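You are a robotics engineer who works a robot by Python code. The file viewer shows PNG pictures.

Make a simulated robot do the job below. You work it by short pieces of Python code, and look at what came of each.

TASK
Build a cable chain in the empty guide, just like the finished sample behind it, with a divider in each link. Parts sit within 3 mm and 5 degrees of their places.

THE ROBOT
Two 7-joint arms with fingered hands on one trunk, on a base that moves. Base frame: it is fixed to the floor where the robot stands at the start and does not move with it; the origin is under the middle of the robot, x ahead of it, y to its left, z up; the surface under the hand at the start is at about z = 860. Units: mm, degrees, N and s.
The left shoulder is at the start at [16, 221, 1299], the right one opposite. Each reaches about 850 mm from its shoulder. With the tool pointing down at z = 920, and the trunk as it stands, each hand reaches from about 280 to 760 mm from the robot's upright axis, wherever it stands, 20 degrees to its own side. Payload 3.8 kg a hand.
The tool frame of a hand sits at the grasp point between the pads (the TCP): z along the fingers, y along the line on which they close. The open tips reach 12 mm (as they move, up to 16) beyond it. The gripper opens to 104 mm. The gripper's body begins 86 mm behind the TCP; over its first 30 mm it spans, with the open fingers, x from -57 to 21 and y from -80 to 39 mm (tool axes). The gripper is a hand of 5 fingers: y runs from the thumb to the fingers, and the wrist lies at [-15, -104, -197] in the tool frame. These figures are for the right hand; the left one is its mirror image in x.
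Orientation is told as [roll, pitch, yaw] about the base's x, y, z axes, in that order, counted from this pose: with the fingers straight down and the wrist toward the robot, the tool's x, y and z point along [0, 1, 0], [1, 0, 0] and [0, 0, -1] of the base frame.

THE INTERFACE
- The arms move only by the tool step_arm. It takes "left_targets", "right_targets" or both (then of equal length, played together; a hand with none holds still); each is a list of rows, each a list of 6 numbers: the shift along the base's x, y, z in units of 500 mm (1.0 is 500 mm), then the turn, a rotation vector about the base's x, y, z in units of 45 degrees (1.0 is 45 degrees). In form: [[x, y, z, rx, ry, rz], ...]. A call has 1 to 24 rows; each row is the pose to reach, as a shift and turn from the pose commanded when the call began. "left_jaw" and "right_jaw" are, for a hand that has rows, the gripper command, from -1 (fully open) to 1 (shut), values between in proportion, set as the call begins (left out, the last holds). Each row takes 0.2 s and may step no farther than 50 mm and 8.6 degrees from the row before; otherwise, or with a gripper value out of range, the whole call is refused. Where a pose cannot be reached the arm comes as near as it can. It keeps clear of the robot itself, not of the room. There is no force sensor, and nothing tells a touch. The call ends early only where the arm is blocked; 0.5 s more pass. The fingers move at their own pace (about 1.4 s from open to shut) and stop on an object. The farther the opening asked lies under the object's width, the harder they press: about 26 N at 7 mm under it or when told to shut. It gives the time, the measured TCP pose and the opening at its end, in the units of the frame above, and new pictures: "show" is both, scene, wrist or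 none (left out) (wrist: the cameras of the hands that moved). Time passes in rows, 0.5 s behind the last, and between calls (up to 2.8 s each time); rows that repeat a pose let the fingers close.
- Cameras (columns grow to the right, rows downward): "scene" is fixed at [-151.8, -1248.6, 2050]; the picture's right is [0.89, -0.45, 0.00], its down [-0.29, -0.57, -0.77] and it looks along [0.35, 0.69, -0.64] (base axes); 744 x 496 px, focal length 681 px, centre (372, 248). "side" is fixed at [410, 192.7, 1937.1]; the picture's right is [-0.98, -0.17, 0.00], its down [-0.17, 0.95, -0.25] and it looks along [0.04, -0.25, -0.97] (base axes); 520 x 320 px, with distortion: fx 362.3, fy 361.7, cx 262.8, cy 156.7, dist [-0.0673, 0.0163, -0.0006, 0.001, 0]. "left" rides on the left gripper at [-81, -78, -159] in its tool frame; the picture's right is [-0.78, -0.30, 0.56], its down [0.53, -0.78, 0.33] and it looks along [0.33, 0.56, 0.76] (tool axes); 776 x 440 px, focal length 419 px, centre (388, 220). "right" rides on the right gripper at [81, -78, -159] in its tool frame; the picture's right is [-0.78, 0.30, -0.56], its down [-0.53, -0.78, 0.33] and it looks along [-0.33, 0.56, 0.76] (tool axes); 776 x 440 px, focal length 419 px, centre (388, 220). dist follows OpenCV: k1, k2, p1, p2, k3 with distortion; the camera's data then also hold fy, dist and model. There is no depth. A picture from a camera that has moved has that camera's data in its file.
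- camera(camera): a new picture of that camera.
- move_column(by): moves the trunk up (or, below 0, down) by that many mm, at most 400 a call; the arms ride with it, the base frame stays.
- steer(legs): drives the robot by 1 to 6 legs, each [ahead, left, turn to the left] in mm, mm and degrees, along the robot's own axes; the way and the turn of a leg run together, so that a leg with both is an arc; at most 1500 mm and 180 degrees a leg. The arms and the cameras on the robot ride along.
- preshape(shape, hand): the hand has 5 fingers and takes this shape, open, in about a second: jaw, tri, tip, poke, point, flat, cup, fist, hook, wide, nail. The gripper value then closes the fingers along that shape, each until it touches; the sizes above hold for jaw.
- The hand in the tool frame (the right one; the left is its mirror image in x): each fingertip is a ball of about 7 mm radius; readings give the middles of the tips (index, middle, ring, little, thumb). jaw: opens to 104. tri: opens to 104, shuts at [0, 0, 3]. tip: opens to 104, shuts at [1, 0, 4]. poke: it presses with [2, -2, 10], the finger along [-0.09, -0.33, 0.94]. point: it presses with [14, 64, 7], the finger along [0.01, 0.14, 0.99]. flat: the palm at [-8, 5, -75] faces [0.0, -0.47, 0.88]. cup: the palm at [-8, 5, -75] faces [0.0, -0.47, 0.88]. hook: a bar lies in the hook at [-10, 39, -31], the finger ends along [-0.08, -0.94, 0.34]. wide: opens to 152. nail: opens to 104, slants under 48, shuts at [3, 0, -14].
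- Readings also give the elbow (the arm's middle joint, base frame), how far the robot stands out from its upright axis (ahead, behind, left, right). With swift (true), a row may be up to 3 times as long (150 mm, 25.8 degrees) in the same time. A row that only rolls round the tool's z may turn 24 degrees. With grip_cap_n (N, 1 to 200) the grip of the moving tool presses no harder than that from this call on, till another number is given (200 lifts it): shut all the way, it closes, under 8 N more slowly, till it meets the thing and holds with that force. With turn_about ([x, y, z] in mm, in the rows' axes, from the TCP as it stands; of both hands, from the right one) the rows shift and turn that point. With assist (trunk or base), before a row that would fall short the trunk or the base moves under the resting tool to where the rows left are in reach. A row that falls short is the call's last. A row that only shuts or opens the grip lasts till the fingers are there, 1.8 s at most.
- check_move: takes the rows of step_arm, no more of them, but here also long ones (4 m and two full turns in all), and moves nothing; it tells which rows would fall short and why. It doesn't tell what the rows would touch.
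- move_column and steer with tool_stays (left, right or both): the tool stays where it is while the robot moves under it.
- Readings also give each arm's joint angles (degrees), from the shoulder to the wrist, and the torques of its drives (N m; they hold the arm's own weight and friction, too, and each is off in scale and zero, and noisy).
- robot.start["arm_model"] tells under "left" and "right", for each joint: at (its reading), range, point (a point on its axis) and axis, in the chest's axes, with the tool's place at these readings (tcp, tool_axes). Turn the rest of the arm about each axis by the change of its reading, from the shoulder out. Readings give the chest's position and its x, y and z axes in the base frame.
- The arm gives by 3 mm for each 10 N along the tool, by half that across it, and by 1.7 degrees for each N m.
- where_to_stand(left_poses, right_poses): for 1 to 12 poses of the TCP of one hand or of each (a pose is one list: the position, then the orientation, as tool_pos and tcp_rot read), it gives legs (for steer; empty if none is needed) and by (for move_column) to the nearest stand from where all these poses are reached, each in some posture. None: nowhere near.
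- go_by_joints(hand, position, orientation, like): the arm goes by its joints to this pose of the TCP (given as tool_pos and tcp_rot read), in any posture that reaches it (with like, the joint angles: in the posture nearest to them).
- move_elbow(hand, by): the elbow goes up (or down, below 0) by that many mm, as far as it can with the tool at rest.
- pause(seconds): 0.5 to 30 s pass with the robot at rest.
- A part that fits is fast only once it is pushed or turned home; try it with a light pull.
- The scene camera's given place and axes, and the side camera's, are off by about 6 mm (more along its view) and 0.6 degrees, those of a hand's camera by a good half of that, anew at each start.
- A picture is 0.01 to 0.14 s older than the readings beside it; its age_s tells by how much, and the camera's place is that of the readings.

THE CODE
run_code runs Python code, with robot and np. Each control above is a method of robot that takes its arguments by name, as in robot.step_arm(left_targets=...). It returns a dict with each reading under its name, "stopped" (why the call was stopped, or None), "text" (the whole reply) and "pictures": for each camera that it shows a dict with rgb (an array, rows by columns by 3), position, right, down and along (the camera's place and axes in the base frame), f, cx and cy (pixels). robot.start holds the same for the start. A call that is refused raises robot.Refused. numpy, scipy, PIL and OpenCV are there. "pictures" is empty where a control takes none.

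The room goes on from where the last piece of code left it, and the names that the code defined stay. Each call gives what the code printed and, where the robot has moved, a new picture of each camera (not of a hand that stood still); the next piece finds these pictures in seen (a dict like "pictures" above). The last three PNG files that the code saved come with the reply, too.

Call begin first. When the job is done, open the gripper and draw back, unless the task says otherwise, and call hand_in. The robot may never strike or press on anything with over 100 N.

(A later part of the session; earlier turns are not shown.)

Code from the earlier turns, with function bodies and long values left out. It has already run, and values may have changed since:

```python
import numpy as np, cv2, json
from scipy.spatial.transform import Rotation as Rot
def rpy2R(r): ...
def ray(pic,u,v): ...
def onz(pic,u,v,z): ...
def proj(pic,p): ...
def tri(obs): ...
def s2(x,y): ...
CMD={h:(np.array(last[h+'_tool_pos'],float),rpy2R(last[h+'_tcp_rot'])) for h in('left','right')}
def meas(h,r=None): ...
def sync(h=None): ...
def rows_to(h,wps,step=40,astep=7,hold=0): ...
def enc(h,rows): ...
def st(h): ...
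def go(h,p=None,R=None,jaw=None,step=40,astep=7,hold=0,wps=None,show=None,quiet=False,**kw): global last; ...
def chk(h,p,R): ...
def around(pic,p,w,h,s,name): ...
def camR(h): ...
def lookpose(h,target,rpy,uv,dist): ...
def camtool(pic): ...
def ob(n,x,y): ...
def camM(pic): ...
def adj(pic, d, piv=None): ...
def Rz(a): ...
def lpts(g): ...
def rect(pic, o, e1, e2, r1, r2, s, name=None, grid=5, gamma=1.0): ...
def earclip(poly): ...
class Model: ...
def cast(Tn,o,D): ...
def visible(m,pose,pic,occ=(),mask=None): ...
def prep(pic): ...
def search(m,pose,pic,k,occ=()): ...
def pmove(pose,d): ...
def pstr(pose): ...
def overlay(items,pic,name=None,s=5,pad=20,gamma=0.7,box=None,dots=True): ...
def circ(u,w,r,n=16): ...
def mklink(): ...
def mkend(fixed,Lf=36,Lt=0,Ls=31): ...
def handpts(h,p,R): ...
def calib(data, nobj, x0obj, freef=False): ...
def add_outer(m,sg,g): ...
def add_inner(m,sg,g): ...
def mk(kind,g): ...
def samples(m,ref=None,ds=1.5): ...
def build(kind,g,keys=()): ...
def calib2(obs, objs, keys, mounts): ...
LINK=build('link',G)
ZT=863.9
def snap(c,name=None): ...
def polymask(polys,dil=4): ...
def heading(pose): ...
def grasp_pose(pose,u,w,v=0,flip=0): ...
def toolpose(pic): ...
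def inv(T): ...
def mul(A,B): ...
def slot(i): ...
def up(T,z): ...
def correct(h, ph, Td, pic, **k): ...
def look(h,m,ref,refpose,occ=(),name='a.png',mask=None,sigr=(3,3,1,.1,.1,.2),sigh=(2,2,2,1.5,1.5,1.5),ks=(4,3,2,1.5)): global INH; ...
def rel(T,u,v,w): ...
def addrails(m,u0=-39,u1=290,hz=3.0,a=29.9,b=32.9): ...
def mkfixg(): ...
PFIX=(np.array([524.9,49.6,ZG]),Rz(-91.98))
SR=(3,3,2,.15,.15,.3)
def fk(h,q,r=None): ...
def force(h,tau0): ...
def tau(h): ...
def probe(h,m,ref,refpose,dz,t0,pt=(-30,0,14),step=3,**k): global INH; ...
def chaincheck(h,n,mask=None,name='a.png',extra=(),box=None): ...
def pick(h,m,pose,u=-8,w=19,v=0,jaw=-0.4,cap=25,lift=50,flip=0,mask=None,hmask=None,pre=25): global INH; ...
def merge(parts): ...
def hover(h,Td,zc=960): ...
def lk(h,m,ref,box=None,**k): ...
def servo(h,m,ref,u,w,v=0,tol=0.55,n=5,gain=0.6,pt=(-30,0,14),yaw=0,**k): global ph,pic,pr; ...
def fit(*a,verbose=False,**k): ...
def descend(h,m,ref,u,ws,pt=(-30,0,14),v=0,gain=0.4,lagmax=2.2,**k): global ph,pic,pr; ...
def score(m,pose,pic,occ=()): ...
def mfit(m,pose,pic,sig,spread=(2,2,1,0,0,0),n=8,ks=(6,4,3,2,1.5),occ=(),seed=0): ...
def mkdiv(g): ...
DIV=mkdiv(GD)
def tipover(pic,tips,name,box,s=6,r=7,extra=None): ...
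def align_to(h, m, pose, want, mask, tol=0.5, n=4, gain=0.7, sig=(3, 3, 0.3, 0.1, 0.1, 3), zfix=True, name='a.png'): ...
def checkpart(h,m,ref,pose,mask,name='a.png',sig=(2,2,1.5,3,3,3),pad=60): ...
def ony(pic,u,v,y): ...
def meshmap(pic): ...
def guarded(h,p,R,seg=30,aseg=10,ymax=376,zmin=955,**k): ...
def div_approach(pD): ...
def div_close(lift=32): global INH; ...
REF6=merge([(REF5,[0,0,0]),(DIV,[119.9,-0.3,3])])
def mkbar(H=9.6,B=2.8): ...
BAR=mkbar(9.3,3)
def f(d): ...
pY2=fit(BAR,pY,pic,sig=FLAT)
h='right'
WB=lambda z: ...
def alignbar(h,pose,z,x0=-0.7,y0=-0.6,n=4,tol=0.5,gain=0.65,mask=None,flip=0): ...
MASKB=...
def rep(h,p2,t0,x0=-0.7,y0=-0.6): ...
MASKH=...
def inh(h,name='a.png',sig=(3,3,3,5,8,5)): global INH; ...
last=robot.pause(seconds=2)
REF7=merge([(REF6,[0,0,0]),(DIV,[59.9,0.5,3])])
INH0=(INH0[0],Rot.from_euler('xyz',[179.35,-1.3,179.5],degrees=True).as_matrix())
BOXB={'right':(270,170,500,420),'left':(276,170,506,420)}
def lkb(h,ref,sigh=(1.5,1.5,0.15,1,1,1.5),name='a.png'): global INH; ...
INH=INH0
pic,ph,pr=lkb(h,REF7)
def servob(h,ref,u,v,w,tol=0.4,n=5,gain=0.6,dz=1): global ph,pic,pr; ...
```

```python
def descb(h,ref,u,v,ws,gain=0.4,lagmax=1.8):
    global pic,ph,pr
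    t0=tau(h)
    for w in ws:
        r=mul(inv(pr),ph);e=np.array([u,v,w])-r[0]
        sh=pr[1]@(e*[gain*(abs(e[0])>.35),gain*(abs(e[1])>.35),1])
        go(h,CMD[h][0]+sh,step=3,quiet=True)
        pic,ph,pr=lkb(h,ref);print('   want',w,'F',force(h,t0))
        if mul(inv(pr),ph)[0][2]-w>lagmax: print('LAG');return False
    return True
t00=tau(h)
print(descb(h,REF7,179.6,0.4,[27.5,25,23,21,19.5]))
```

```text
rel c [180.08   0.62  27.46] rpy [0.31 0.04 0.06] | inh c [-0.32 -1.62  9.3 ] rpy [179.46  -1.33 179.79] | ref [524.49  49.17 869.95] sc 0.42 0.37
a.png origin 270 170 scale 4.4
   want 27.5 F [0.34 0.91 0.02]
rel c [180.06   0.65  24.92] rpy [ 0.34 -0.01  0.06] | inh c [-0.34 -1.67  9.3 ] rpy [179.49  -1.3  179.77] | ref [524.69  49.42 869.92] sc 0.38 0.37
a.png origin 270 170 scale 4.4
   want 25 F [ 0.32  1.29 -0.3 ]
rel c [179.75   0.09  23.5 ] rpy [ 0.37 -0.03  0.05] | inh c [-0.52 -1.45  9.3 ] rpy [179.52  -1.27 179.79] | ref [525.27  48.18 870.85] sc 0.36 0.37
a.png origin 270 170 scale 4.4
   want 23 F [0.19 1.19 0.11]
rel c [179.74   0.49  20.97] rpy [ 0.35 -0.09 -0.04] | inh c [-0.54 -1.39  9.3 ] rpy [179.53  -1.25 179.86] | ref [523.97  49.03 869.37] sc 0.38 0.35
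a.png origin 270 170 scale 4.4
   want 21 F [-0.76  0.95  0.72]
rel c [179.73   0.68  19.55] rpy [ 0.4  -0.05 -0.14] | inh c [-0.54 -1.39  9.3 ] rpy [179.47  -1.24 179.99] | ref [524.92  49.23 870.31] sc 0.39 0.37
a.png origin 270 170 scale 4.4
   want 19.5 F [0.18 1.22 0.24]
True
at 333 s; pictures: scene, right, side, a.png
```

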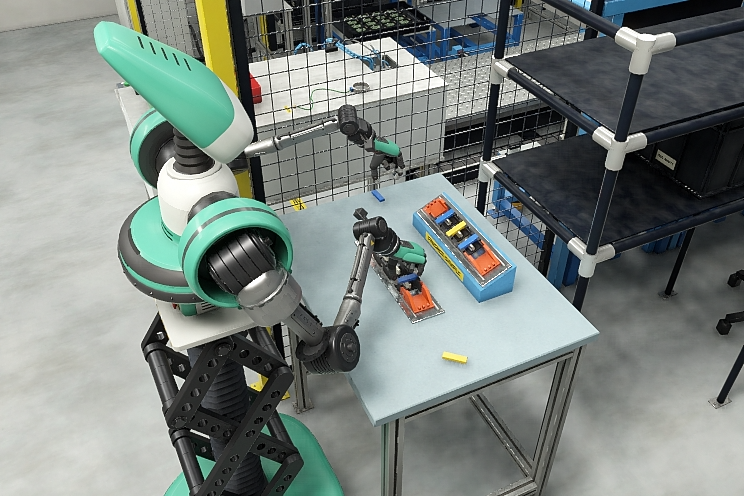

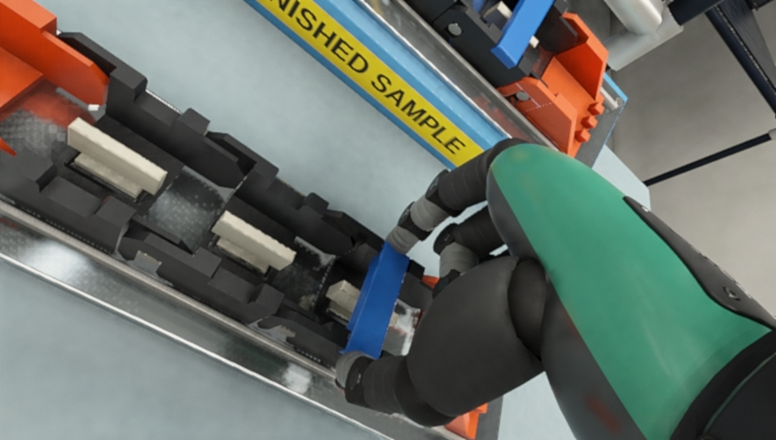

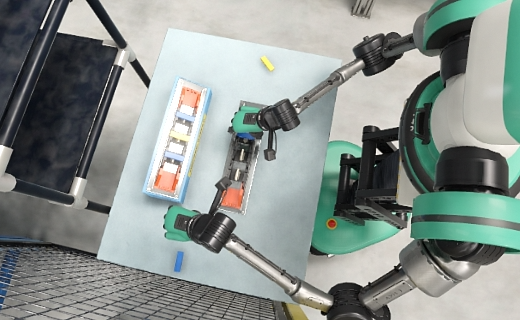

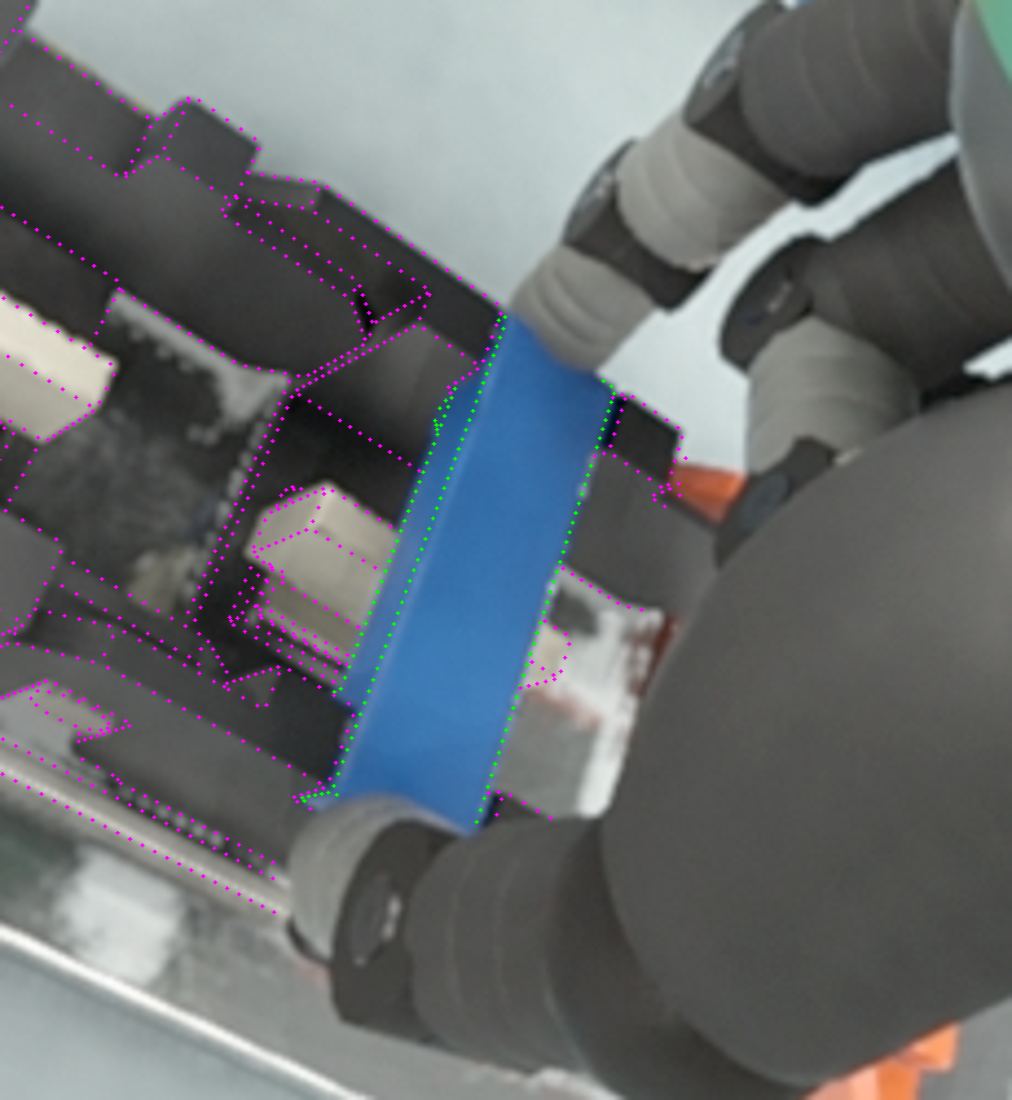

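```python
for dz in (-1.5,-1.5,-1.5):
    go(h,CMD[h][0]+[0,0,dz],step=3,quiet=True);pic,ph,pr=lkb(h,REF7);print('   F',force(h,t00),last[h+'_gripper_width'],last[h+'_fingertips'][0],last[h+'_fingertips'][4])
```

```text
rel c [179.91   0.46  19.15] rpy [ 0.59 -0.01 -0.35] | inh c [-0.2  -1.46  9.3 ] rpy [ 179.58   -1.27 -179.74] | ref [526.04  49.82 870.67] sc 0.42 0.36
a.png origin 270 170 scale 4.4
   F [-1.67 -1.03 -0.38] 49.5 [-0.7, 31.9, 4.1] [1.5, -34.4, 3.1]
rel c [180.31   0.66  18.92] rpy [ 0.59  0.02 -0.39] | inh c [-0.51 -1.35  9.3 ] rpy [ 179.55   -1.3  -179.74] | ref [526.07  49.76 870.55] sc 0.37 0.36
a.png origin 270 170 scale 4.4
   F [ 1.85  1.69 -4.53] 49.5 [0.0, 30.4, 4.3] [1.5, -34.4, 3.1]
rel c [180.45   0.89  18.69] rpy [ 0.58  0.08 -0.54] | inh c [-0.75 -1.33  9.31] rpy [ 179.6    -1.31 -179.57] | ref [524.41  50.44 870.99] sc 0.34 0.35
a.png origin 270 170 scale 4.4
   F [ 0.69  2.12 -5.93] 49.5 [0.0, 30.4, 4.3] [1.5, -34.4, 3.1]
at 334 s; pictures: scene, side, a.png
```

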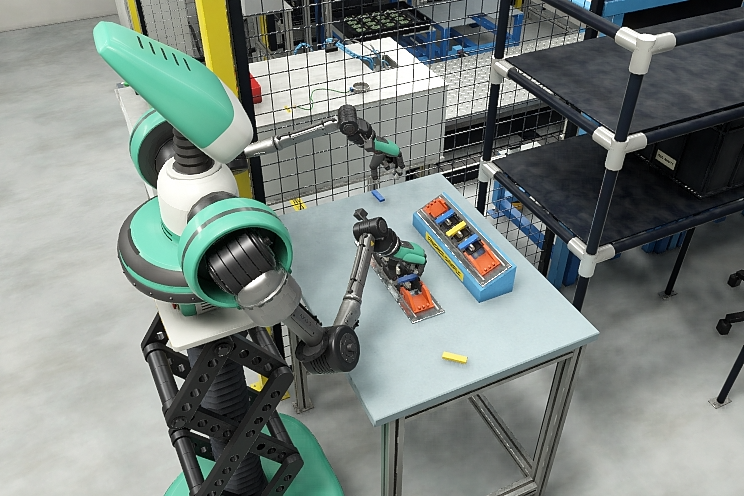

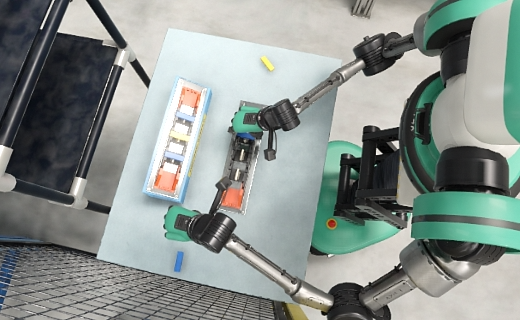

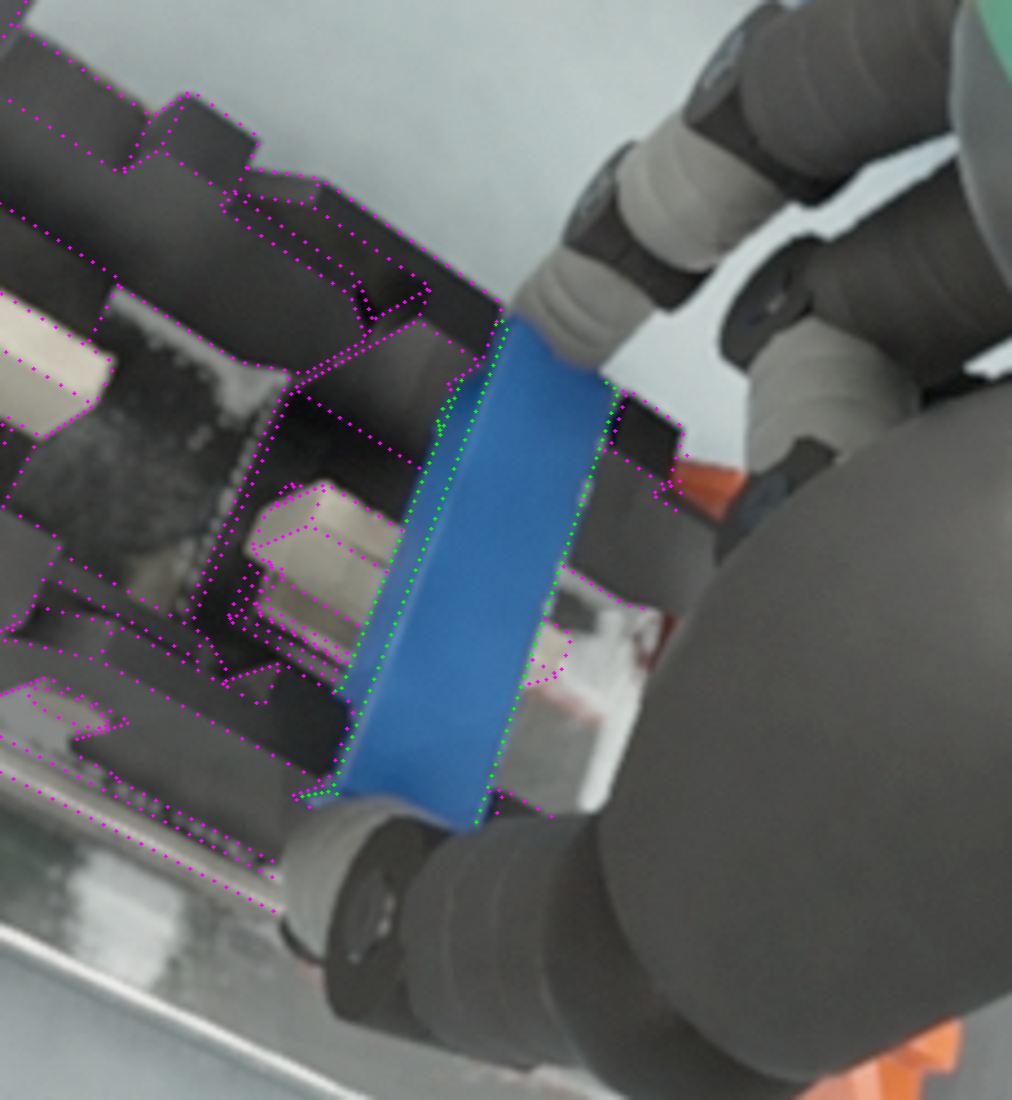

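```python
zseat=CMD[h][0][2]
for dz in (4,1.5,1.5):
    go(h,CMD[h][0]+[0,0,dz],step=3,quiet=True);pic,ph,pr=lkb(h,REF7);print('   F',force(h,t00),last[h+'_gripper_width'],last[h+'_fingertips'][0],last[h+'_fingertips'][4])
q=fit(LINK,mul(pr,(np.array([179.6,0.4,0]),np.eye(3))),pic,sig=(2,2,2,2,2,2),ks=(3,2,1.5),occ=[(BAR,ph)]);print(pstr(mul(inv(pr),q)))
```

```text
rel c [180.2    0.61  19.29] rpy [ 0.37 -0.02 -0.33] | inh c [-0.42 -1.46  9.3 ] rpy [ 179.54   -1.31 -179.78] | ref [525.24  50.46 869.91] sc 0.34 0.35
a.png origin 270 170 scale 4.4
   F [ 0.24  0.62 -1.11] 49.5 [0.0, 30.4, 4.3] [1.5, -34.4, 3.1]
rel c [180.09   0.39  20.26] rpy [ 0.36  0.08 -0.68] | inh c [-0.12 -1.58  9.29] rpy [ 179.59   -1.32 -179.49] | ref [523.76  49.13 869.58] sc 0.42 0.34
a.png origin 270 170 scale 4.4
   F [0.44 0.46 1.53] 49.1 [0.0, 30.4, 4.3] [1.5, -34.4, 3.1]
rel c [180.2    0.61  22.04] rpy [ 0.53  0.06 -0.66] | inh c [-0.12 -1.62  9.29] rpy [ 179.63   -1.33 -179.48] | ref [524.98  49.97 870.6 ] sc 0.41 0.31
a.png origin 270 170 scale 4.4
   F [0.62 1.21 1.13] 49.0 [0.0, 30.4, 4.3] [1.5, -34.4, 3.1]
c [179.47   0.57   2.22] rpy [-0.03  0.6  -0.17]
at 336 s; pictures: scene, right, side, a.png
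```

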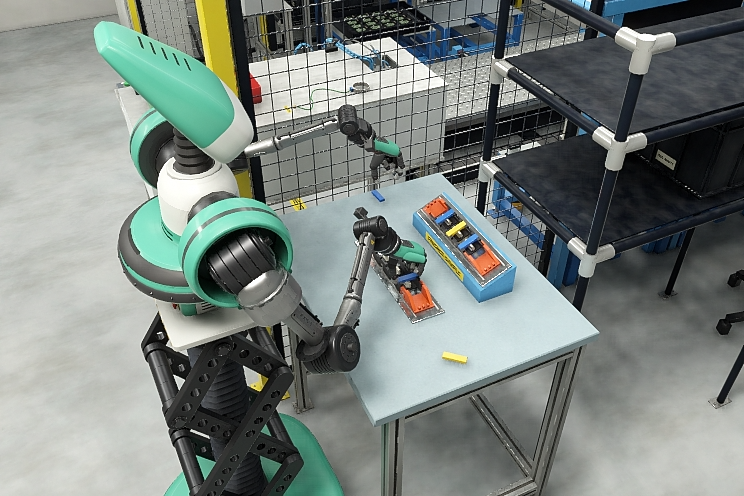

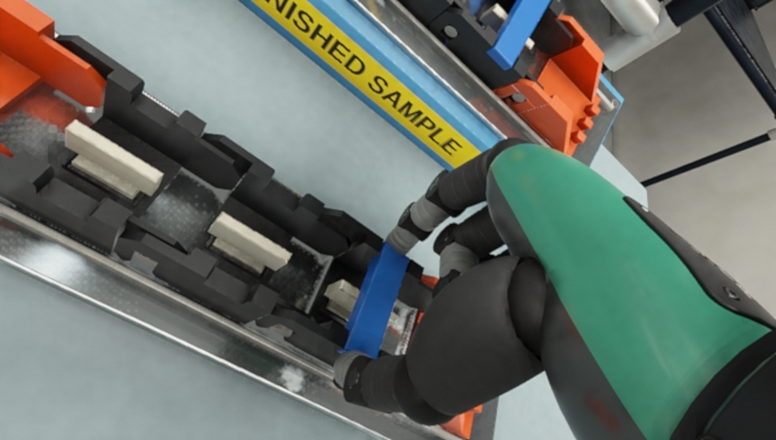

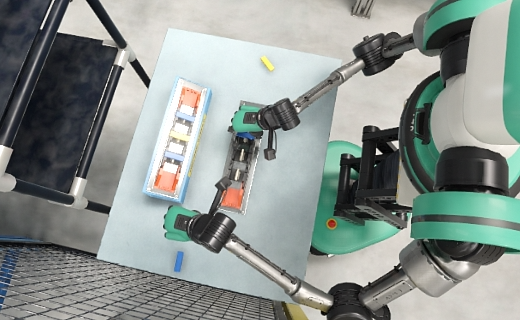

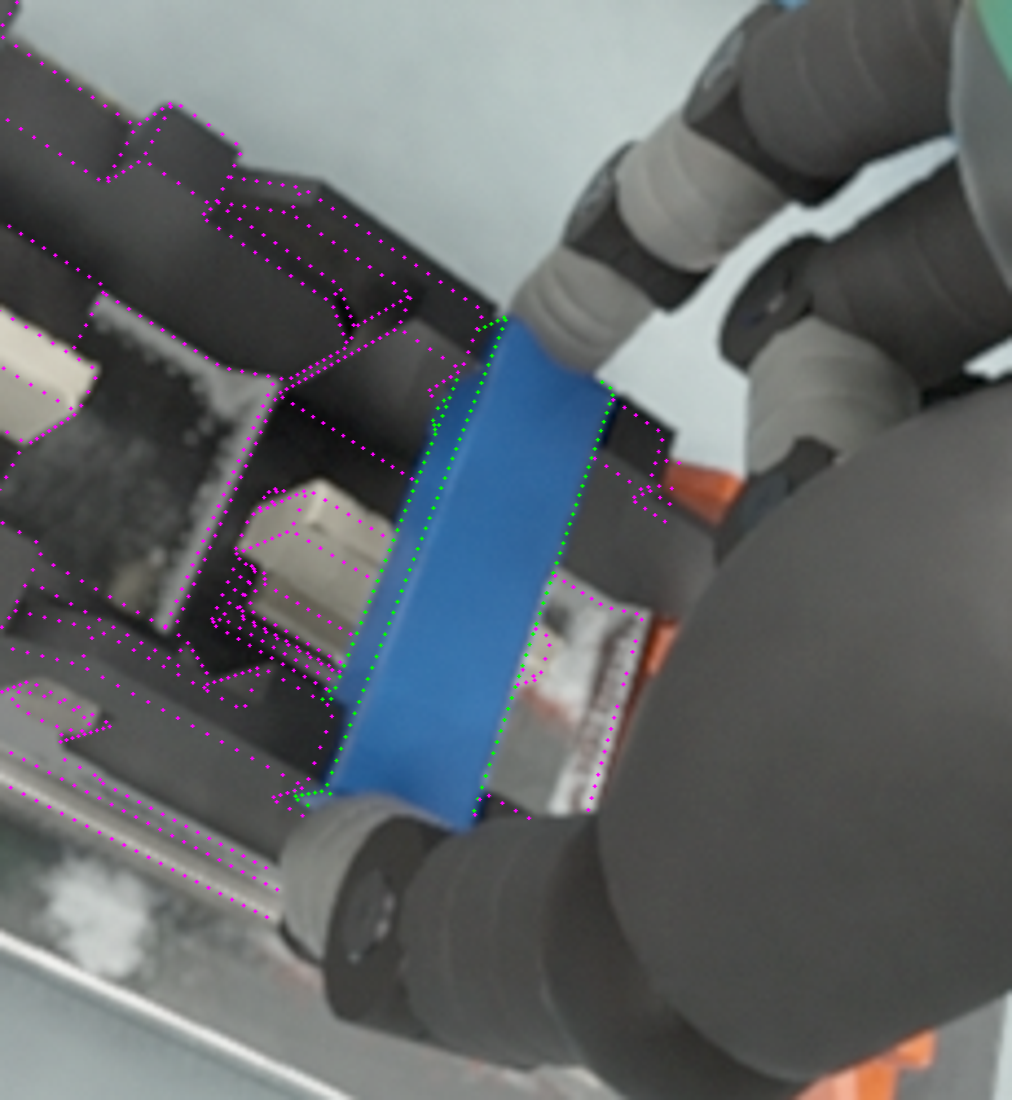

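```python
for dz in (-3,-2,-1.5):
    go(h,CMD[h][0]+[0,0,dz],step=2,quiet=True);pic,ph,pr=lkb(h,REF7,name=None);print('   F',force(h,t00))
go(h,CMD[h][0]+[0,0,3],step=2,quiet=True);print('   F',force(h,t00))
go(h,jaw=-0.36,hold=3,quiet=True)
go(h,CMD[h][0]+[0,0,25],step=8)
REFB3=merge([(REF7,[0,0,0]),(BAR,[179.8,0.4,19])])
r3=checkpart(h,BAR,REF7,(np.array([179.8,0.4,19]),np.eye(3)),MASKB[h],sig=(2,2,1,2,2,2),pad=70)
chaincheck(h,3,mask=MASKB[h],name=None);
```

```text
rel c [180.63   1.03  18.78] rpy [ 0.39  0.11 -0.24] | inh c [-0.49 -1.41  9.3 ] rpy [ 179.52   -1.32 -179.91] | ref [523.79  49.5  870.46] sc 0.41 0.35
   F [-1.18 -0.97  1.18]
rel c [180.72   1.03  18.44] rpy [ 0.42  0.11 -0.17] | inh c [-0.7  -1.46  9.3 ] rpy [179.52  -1.33 179.99] | ref [523.76  49.5  870.46] sc 0.39 0.36
   F [ 1.46  1.58 -3.64]
rel c [180.97   1.17  17.99] rpy [ 0.61  0.08 -0.39] | inh c [-1.14 -1.23  9.31] rpy [ 179.52   -1.26 -179.81] | ref [524.71  50.35 870.28] sc 0.38 0.36
   F [-1.    1.59 -4.42]
   F [-0.02  1.43 -1.2 ]
right pos [ 520.2 -129.   922.3] rpy [-1.3 -0.9 -2.1] err [ 0.68  0.1  -0.81] w 71.5 q [27.7, 13.0, -47.8, 101.4, -1.6, -85.8, 50.1] elb [206.2, -381.0, 1041.2] t 341.2
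scores [np.float64(0.55), np.float64(0.55), np.float64(0.53), np.float64(0.53), np.float64(0.43)] c [ 518.03 -131.1   890.71] rpy [  0.89  -0.76 -92.07]
rel c [180.29   0.5   19.07] rpy [ 0.9  -0.7   0.06]
a.png origin 255 241 scale 7
1 c [60.41  0.01  0.51] rpy [-0.2  -0.55 -0.15]
2 c [120.09  -0.09   0.6 ] rpy [-0.2  -0.48  0.29]
3 c [180.17  -0.02   0.21] rpy [ 0.04 -0.11  0.46]
at 341 s; pictures: scene, right, side, a.png
```

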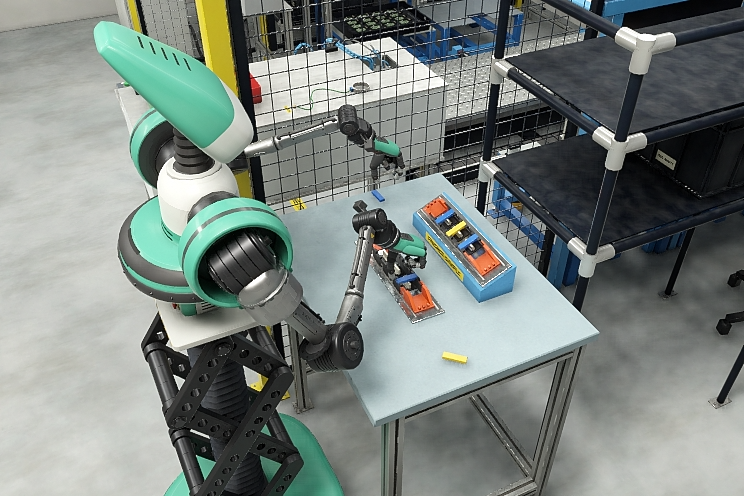

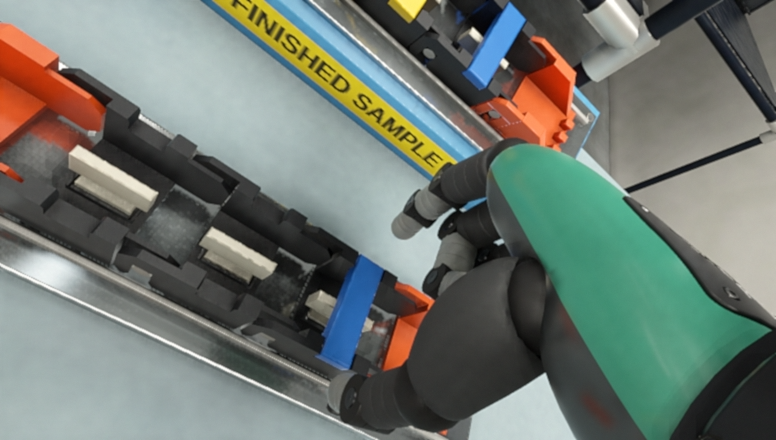

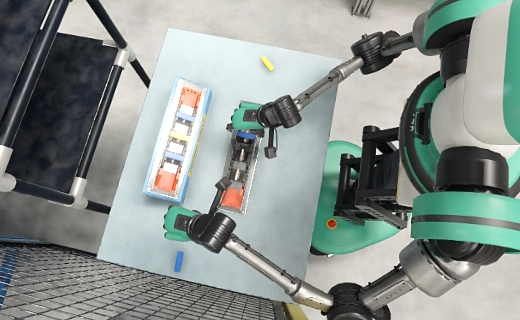

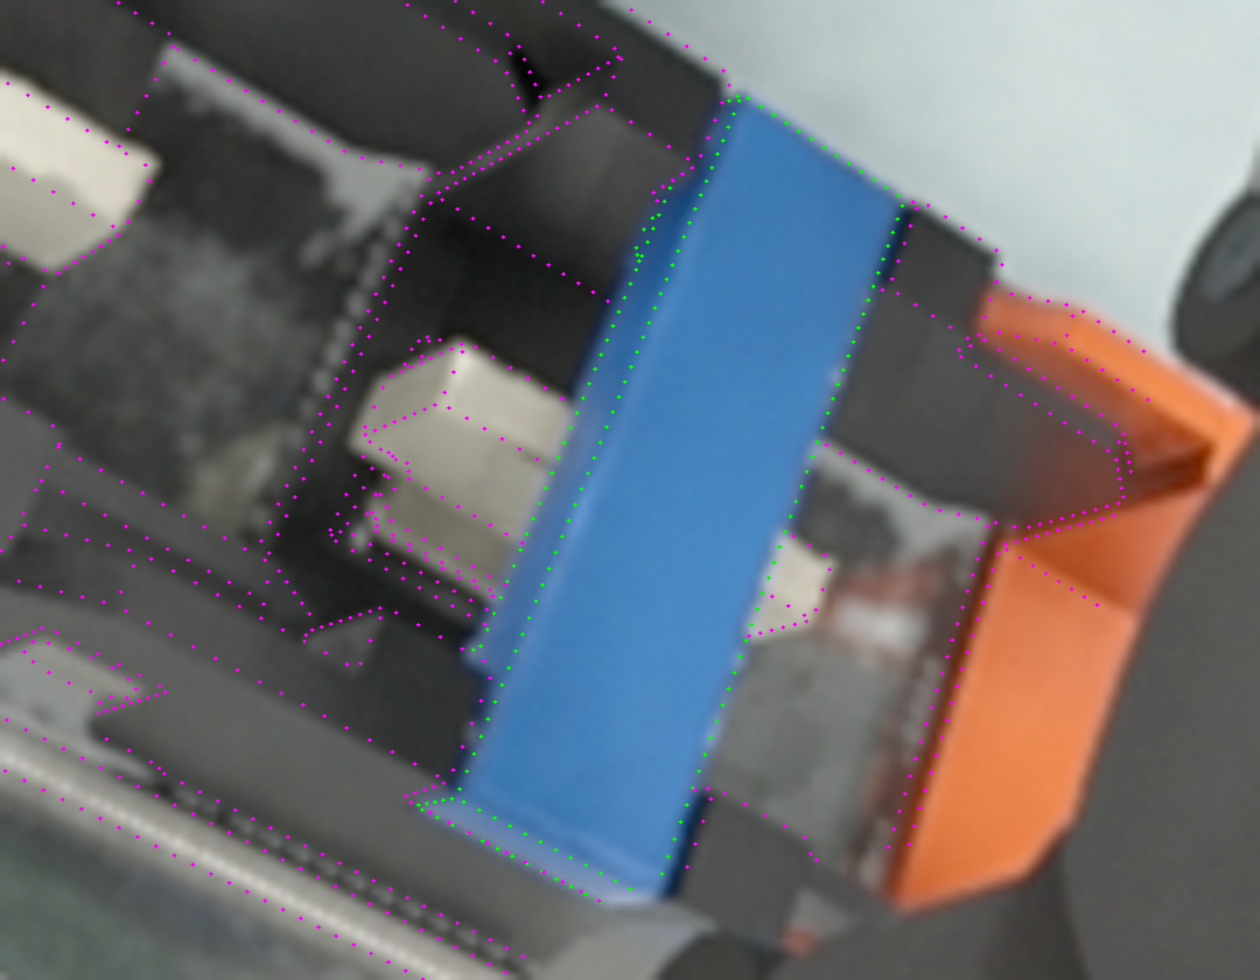

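```python
go(h,CMD[h][0]+[0,0,30],quiet=True)
pY=(pY2[0],Rz(180)@pY2[1]);print(pstr(pY))
Ry=Rz(heading(pY)+90)@rpy2R([0,-1.1,0])
print(chk(h,np.r_[pY[0][:2],ZT+10],Ry))
```

```text
c [ 498.29 -391.76  863.91] rpy [  -0.     -0.   -134.86]
every row is in reach
right fingertips at the last pose, as now bent (base frame): [[528.0, -421.0, 871.0], [488.0, -395.0, 921.0], [475.0, -404.0, 929.0], [465.0, -411.0, 936.0], [468.0, -362.0, 871.0]]
at 342 s; pictures: scene, right, side
```

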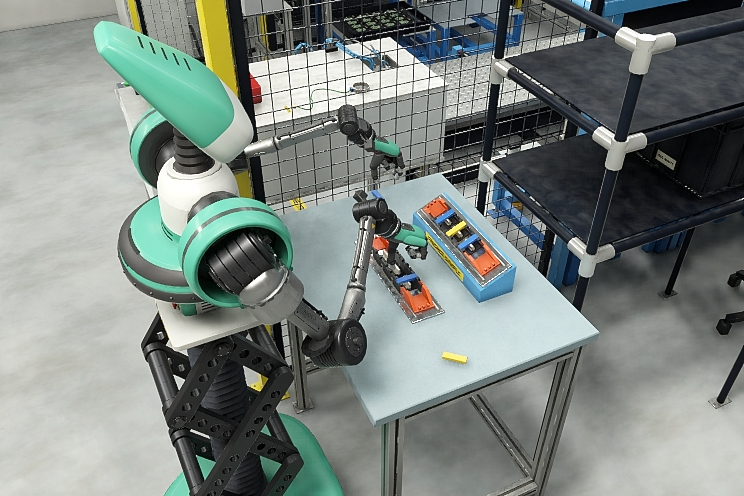

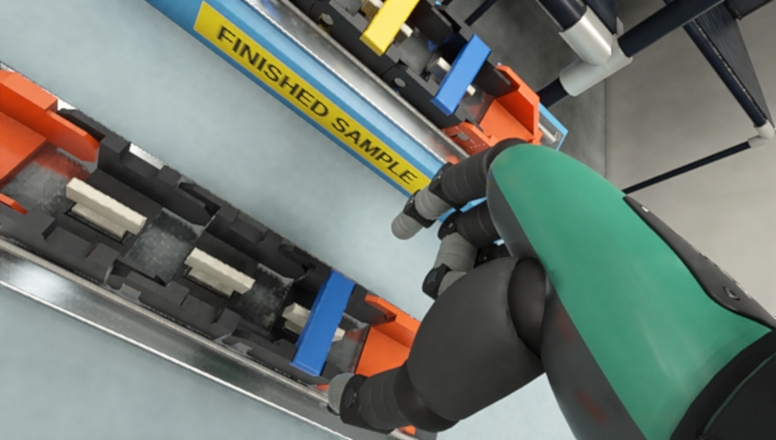

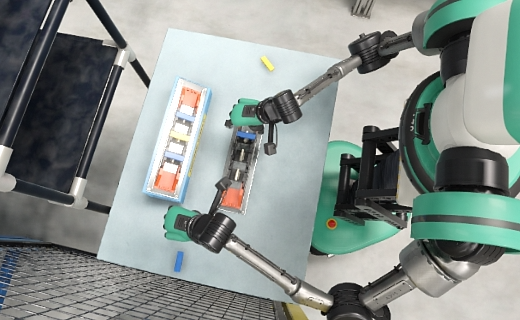

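```python
ok=go(h,np.r_[pY[0][:2],952],Ry)
if ok:
    go(h,np.r_[pY[0][:2],ZT+32],Ry,step=15)
    p2,pic=alignbar(h,pY,20)
```

```text
right pos [ 500.6 -392.1  953.6] rpy [  0.3  -0.7 -44.8] err [ 2.31 -0.34  1.6 ] w 71.5 q [13.2, 31.3, -20.0, 115.8, -0.8, -99.6, 66.3] elb [134.6, -478.6, 1045.5] t 343.8
right pos [ 498.7 -392.5  896.5] rpy [  0.2  -0.9 -44.8] err [ 0.41 -0.74  0.6 ] w 71.5 q [9.3, 30.3, -22.1, 110.5, -4.2, -91.7, 69.4] elb [121.9, -472.7, 1038.9] t 344.9
part c [ 497.75 -390.74  863.84] rpy [  -0.      0.   -134.76] sc 0.58 e [-0.53  1.04 -9.39] dyaw 0.1
part c [ 496.56 -391.16  863.86] rpy [  -0.      0.   -134.92] sc 0.54 e [ 0.12  0.22 -1.56] dyaw 0.0
part c [ 498.6  -390.29  863.84] rpy [  -0.      0.   -134.74] sc 0.54 e [-0.01  0.3   0.13] dyaw 0.1
a.png origin 274 199 scale 5
at 346 s; pictures: scene, right, side, a.png
```

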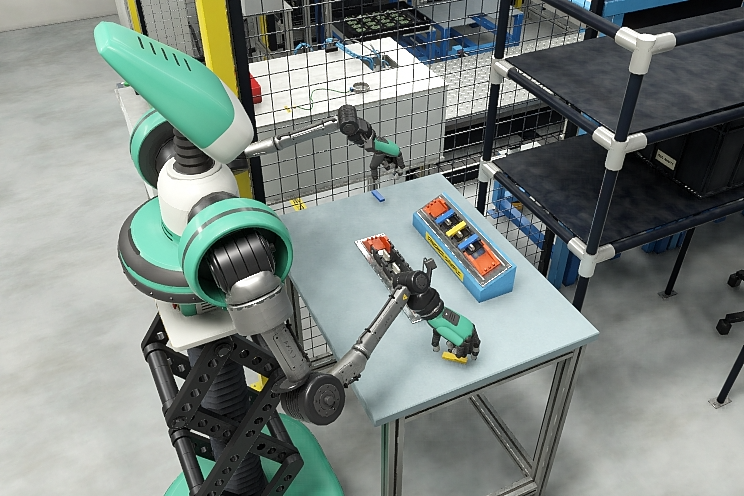

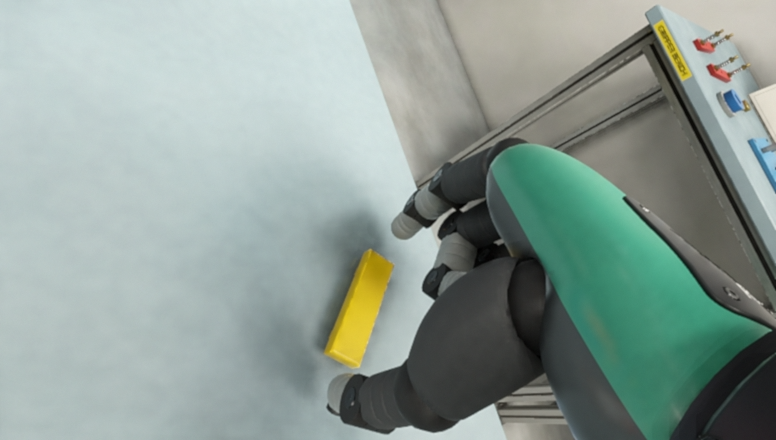

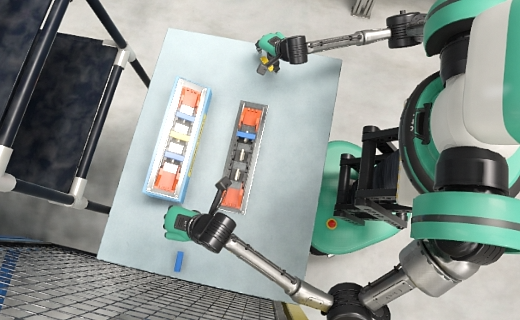

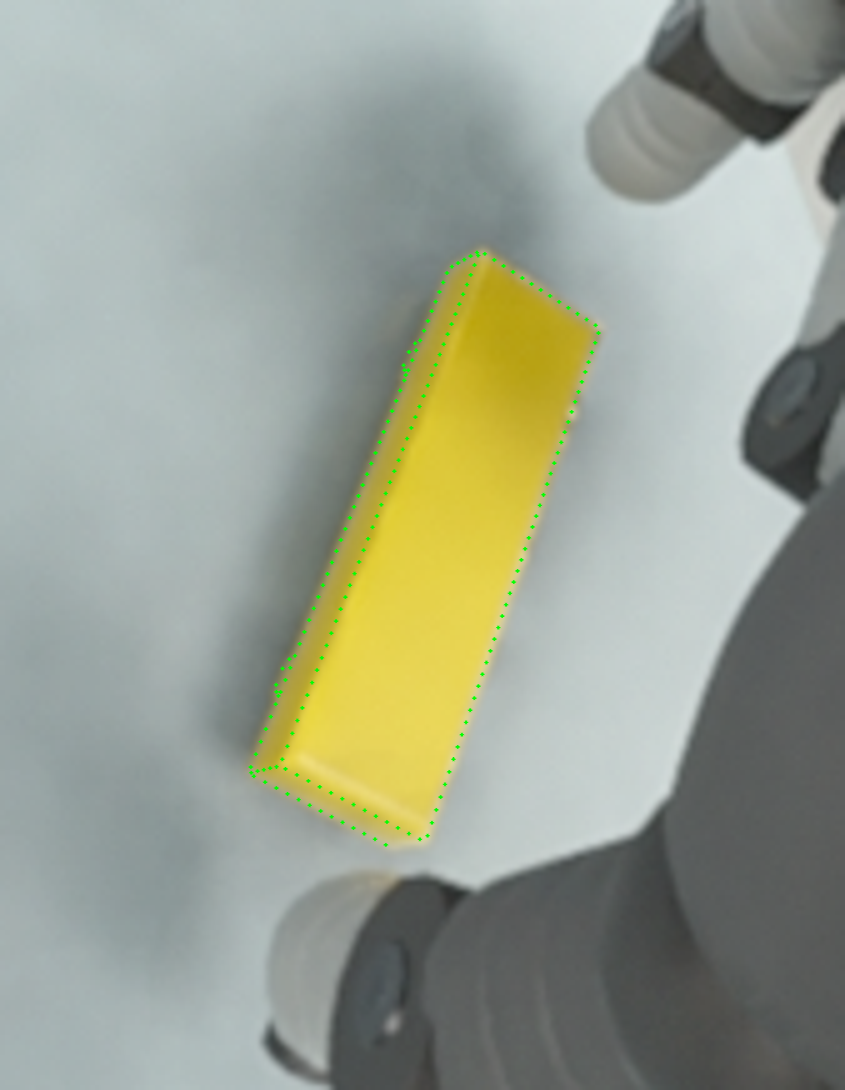

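```python
t0=tau(h)
for dz in (-10,-2.5,-1.5):
    go(h,CMD[h][0]+[0,0,dz],step=4,quiet=True);pic,p=rep(h,p2,t0)
overlay([(BAR,p)],pic,'a.png',pad=50);
```

```text
[ 498.02 -390.94  877.14] mid-part [0.21 0.61 9.58] px [367.57 303.87] F [-0.62  0.01  0.29] [-0.2, 42.7, 3.8] [0.2, -43.0, 2.6]
[ 498.02 -390.94  874.64] mid-part [ 0.71 -0.91  5.7 ] px [369.64 304.26] F [ 0.55 -0.6   0.34] [-0.2, 42.7, 3.8] [0.2, -43.0, 2.6]
[ 498.02 -390.94  873.14] mid-part [ 0.86 -0.19  5.06] px [371.63 303.82] F [ 1.75  0.31 -0.17] [-0.2, 42.7, 3.8] [0.2, -43.0, 2.6]
a.png origin 290 192 scale 4.933
at 348 s; pictures: scene, right, side, a.png
```

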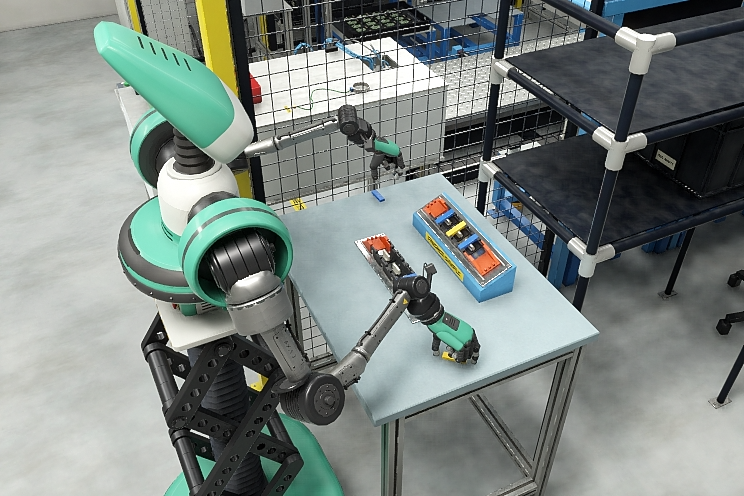

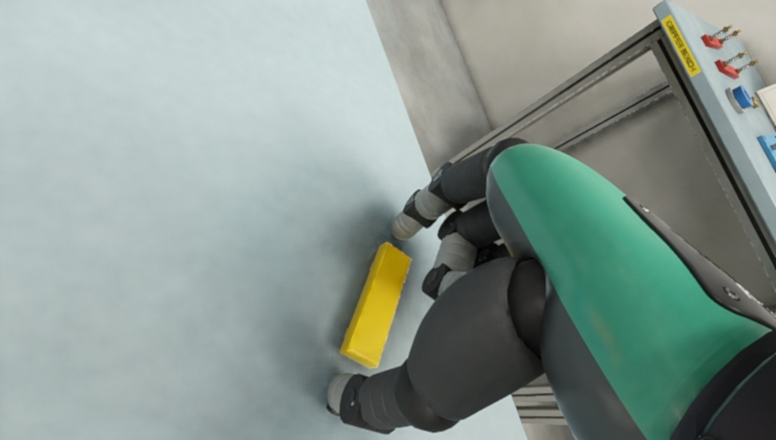

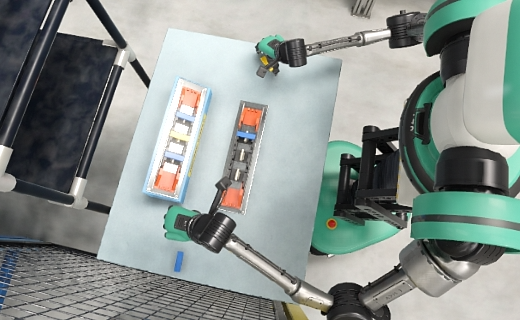

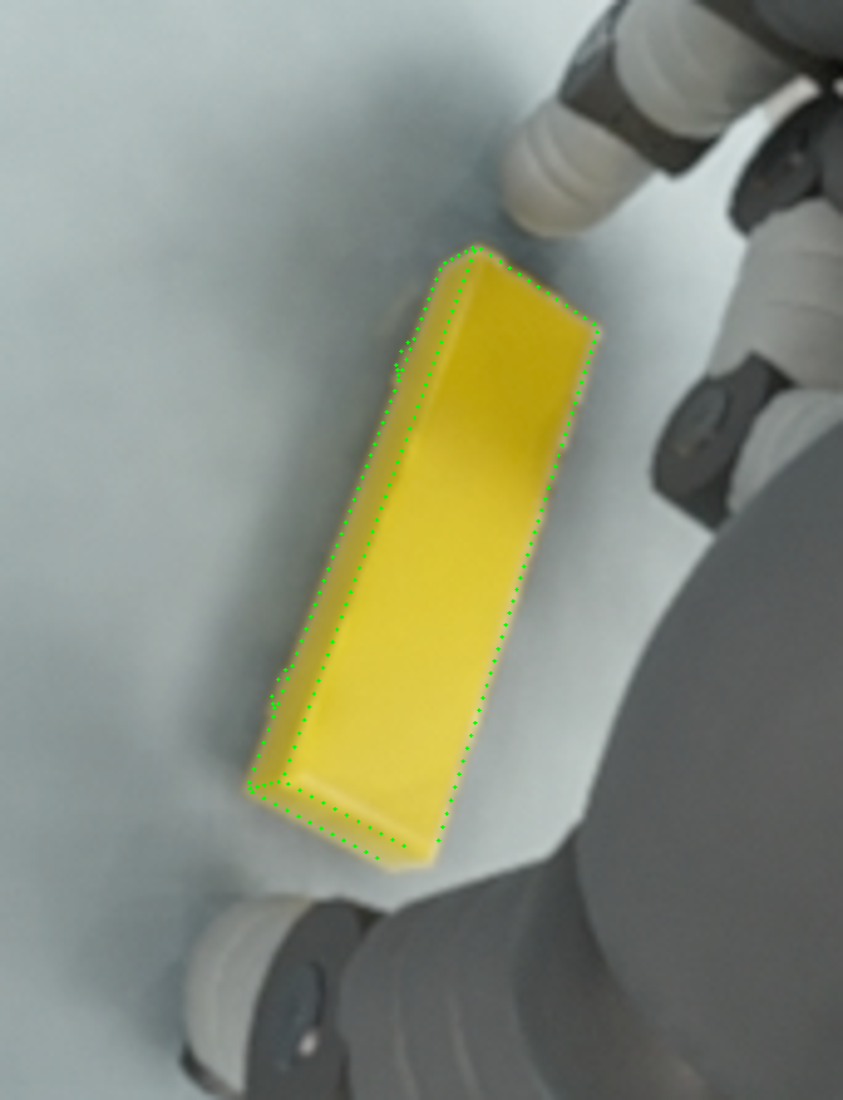

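```python
go(h,CMD[h][0]+[0,0,1.3],step=4,quiet=True);pic,p=rep(h,p2,t0)
zin=mul(inv(toolpose(pic)),p)[0];print(zin)
go(h,jaw=1,hold=2,grip_cap_n=12);print(last[h+'_fingertips'])
pic=snap(h);pic['mask']=MASKH[h];p=fit(BAR,p,pic,sig=(3,3,.3,.5,.5,3));INH0=mul(inv(toolpose(pic)),p);print(pstr(INH0),proj(pic,p[0]))
overlay([(BAR,p)],pic,'b.png',box=(320,220,430,380),s=6)
go(h,CMD[h][0]+[0,0,40],step=8)
pic=snap(h);pic['mask']=MASKH[h];ph=fit(BAR,mul(toolpose(pic),INH0),pic,sig=(1.5,1.5,.15,1,1,1.5),ks=(3,2,1.5));INH=mul(inv(toolpose(pic)),ph);print(pstr(INH),proj(pic,ph[0]))
overlay([(BAR,ph)],pic,'a.png',box=(320,220,430,380),s=6);
```

```text
[ 498.02 -390.94  874.44] mid-part [0.21 0.86 6.34] px [371.48 302.43] F [-2.19 -0.73  2.21] [-0.2, 42.7, 3.8] [0.2, -43.0, 2.6]
[-1.47 -0.24  9.85]
right pos [ 498.  -390.4  874.2] rpy [  0.2  -0.9 -44.8] err [-0.02  0.54 -0.24] w 49.3 q [8.6, 30.3, -23.7, 107.6, -5.1, -88.4, 71.4] elb [118.7, -472.2, 1035.5] t 351.0
[[-0.1, 31.1, 4.4], [-8.0, -3.2, -57.5], [-25.5, -7.2, -64.3], [-35.4, -7.4, -69.2], [-0.5, -34.8, 3.1]]
c [-1.56 -1.88  9.53] rpy [179.11   0.04 179.25] [370.86 305.43]
b.png origin 320 220 scale 6
right pos [ 498.4 -390.5  912.3] rpy [  0.3  -1.  -44.9] err [ 0.38  0.44 -2.14] w 49.2 q [10.3, 30.8, -21.7, 112.4, -3.2, -94.1, 68.7] elb [126.9, -474.9, 1039.6] t 352.4
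c [-1.5  -2.17  9.54] rpy [179.31   0.06 179.89] [370.57 305.92]
a.png origin 320 220 scale 6
at 352 s; pictures: scene, right, side, b.png, a.png
```

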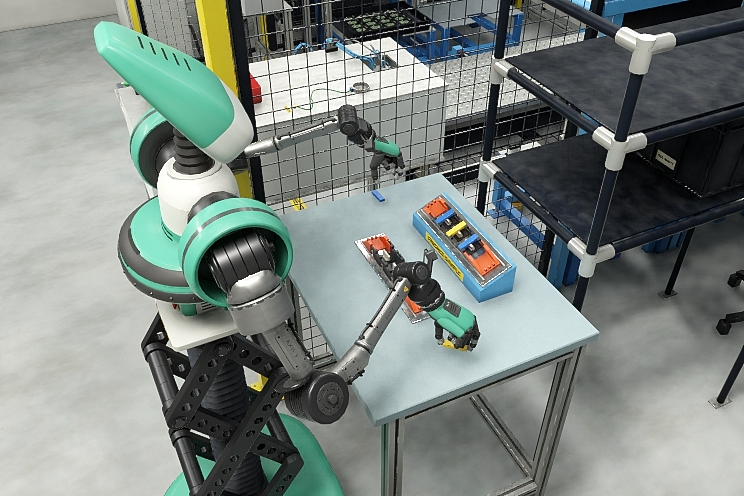

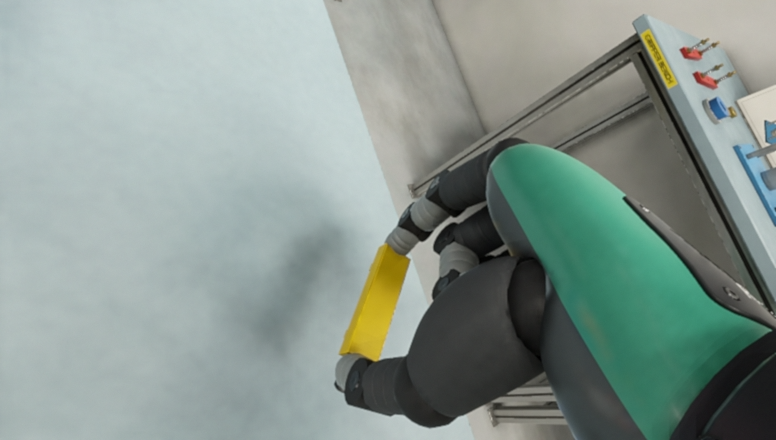

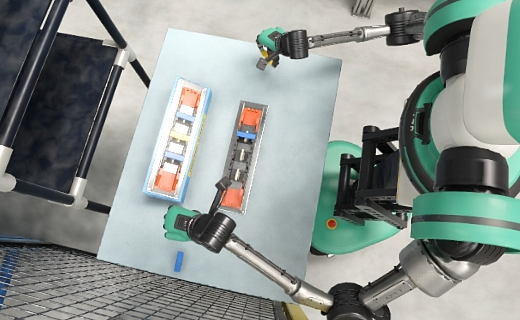

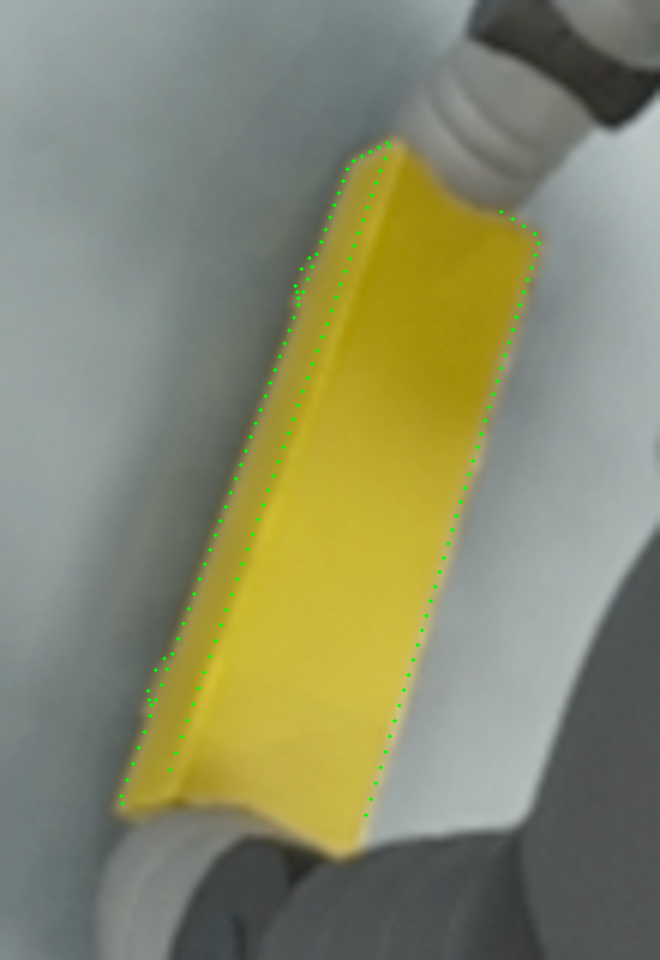

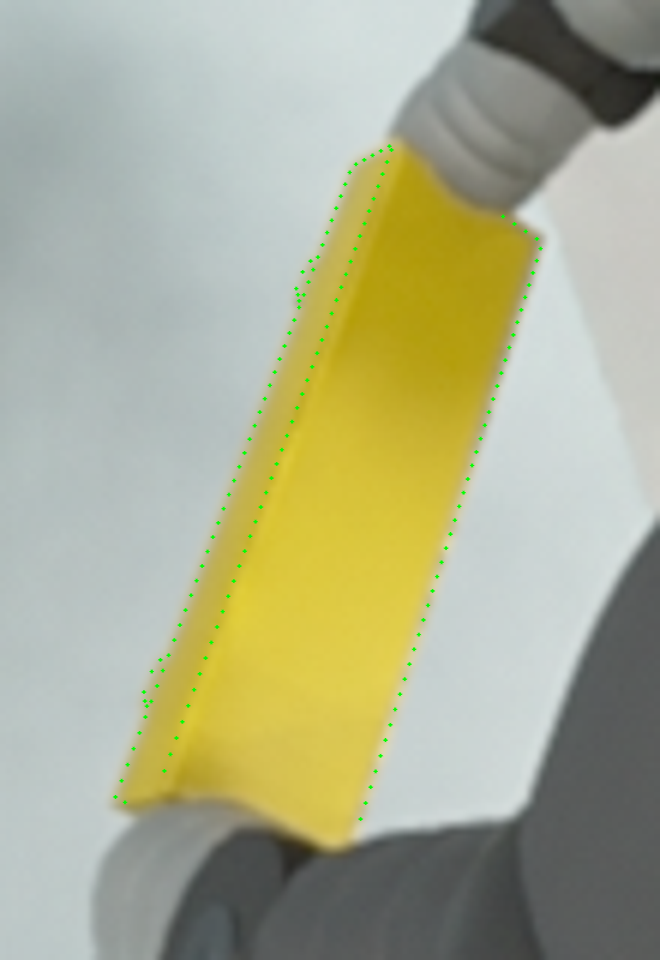

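```python
INH0=INH
ok=hover(h,rel(PFIX,119.9,0.3,46),zc=950)
if ok:
    pic,ph,pr=lkb(h,REFB3)
    print(servob(h,REFB3,119.8,0.3,31.5))
```

```text
right pos [522.4 -68.4 925.1] rpy [ 0.2 -0.8 -1.9] err [-0.76  0.43 -0.66] w 49.1 q [33.0, 5.9, -53.4, 93.6, -2.1, -85.9, 55.4] elb [226.4, -344.6, 1049.3] t 355.1
rel c [119.48  -0.83  43.95] rpy [0.14 0.23 0.11] | inh c [-1.23 -2.33  9.54] rpy [ 179.43    0.   -179.94] | ref [525.87  49.73 871.37] sc 0.37 0.36
a.png origin 270 170 scale 4.4
rel c [119.07   1.06  32.81] rpy [ 0.17  0.29 -0.07] | inh c [-1.28 -2.09  9.54] rpy [ 179.4    -0.04 -179.89] | ref [524.35  49.59 870.6 ] sc 0.34 0.38
a.png origin 270 170 scale 4.4
rel c [119.81   0.9   31.59] rpy [ 0.19  0.33 -0.  ] | inh c [-1.22 -2.23  9.53] rpy [ 179.37   -0.08 -179.96] | ref [525.52  48.94 870.56] sc 0.36 0.36
a.png origin 270 170 scale 4.4
rel c [120.23  -0.23  32.15] rpy [0.15 0.34 0.08] | inh c [-1.28 -2.2   9.53] rpy [179.38  -0.03 179.98] | ref [524.54  49.38 870.95] sc 0.35 0.38
a.png origin 270 170 scale 4.4
rel c [120.12   0.04  31.6 ] rpy [0.08 0.32 0.01] | inh c [-1.24 -2.23  9.53] rpy [ 179.4    -0.07 -179.97] | ref [523.72  49.59 869.32] sc 0.38 0.37
a.png origin 270 170 scale 4.4
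True
at 358 s; pictures: scene, right, side, a.png
```

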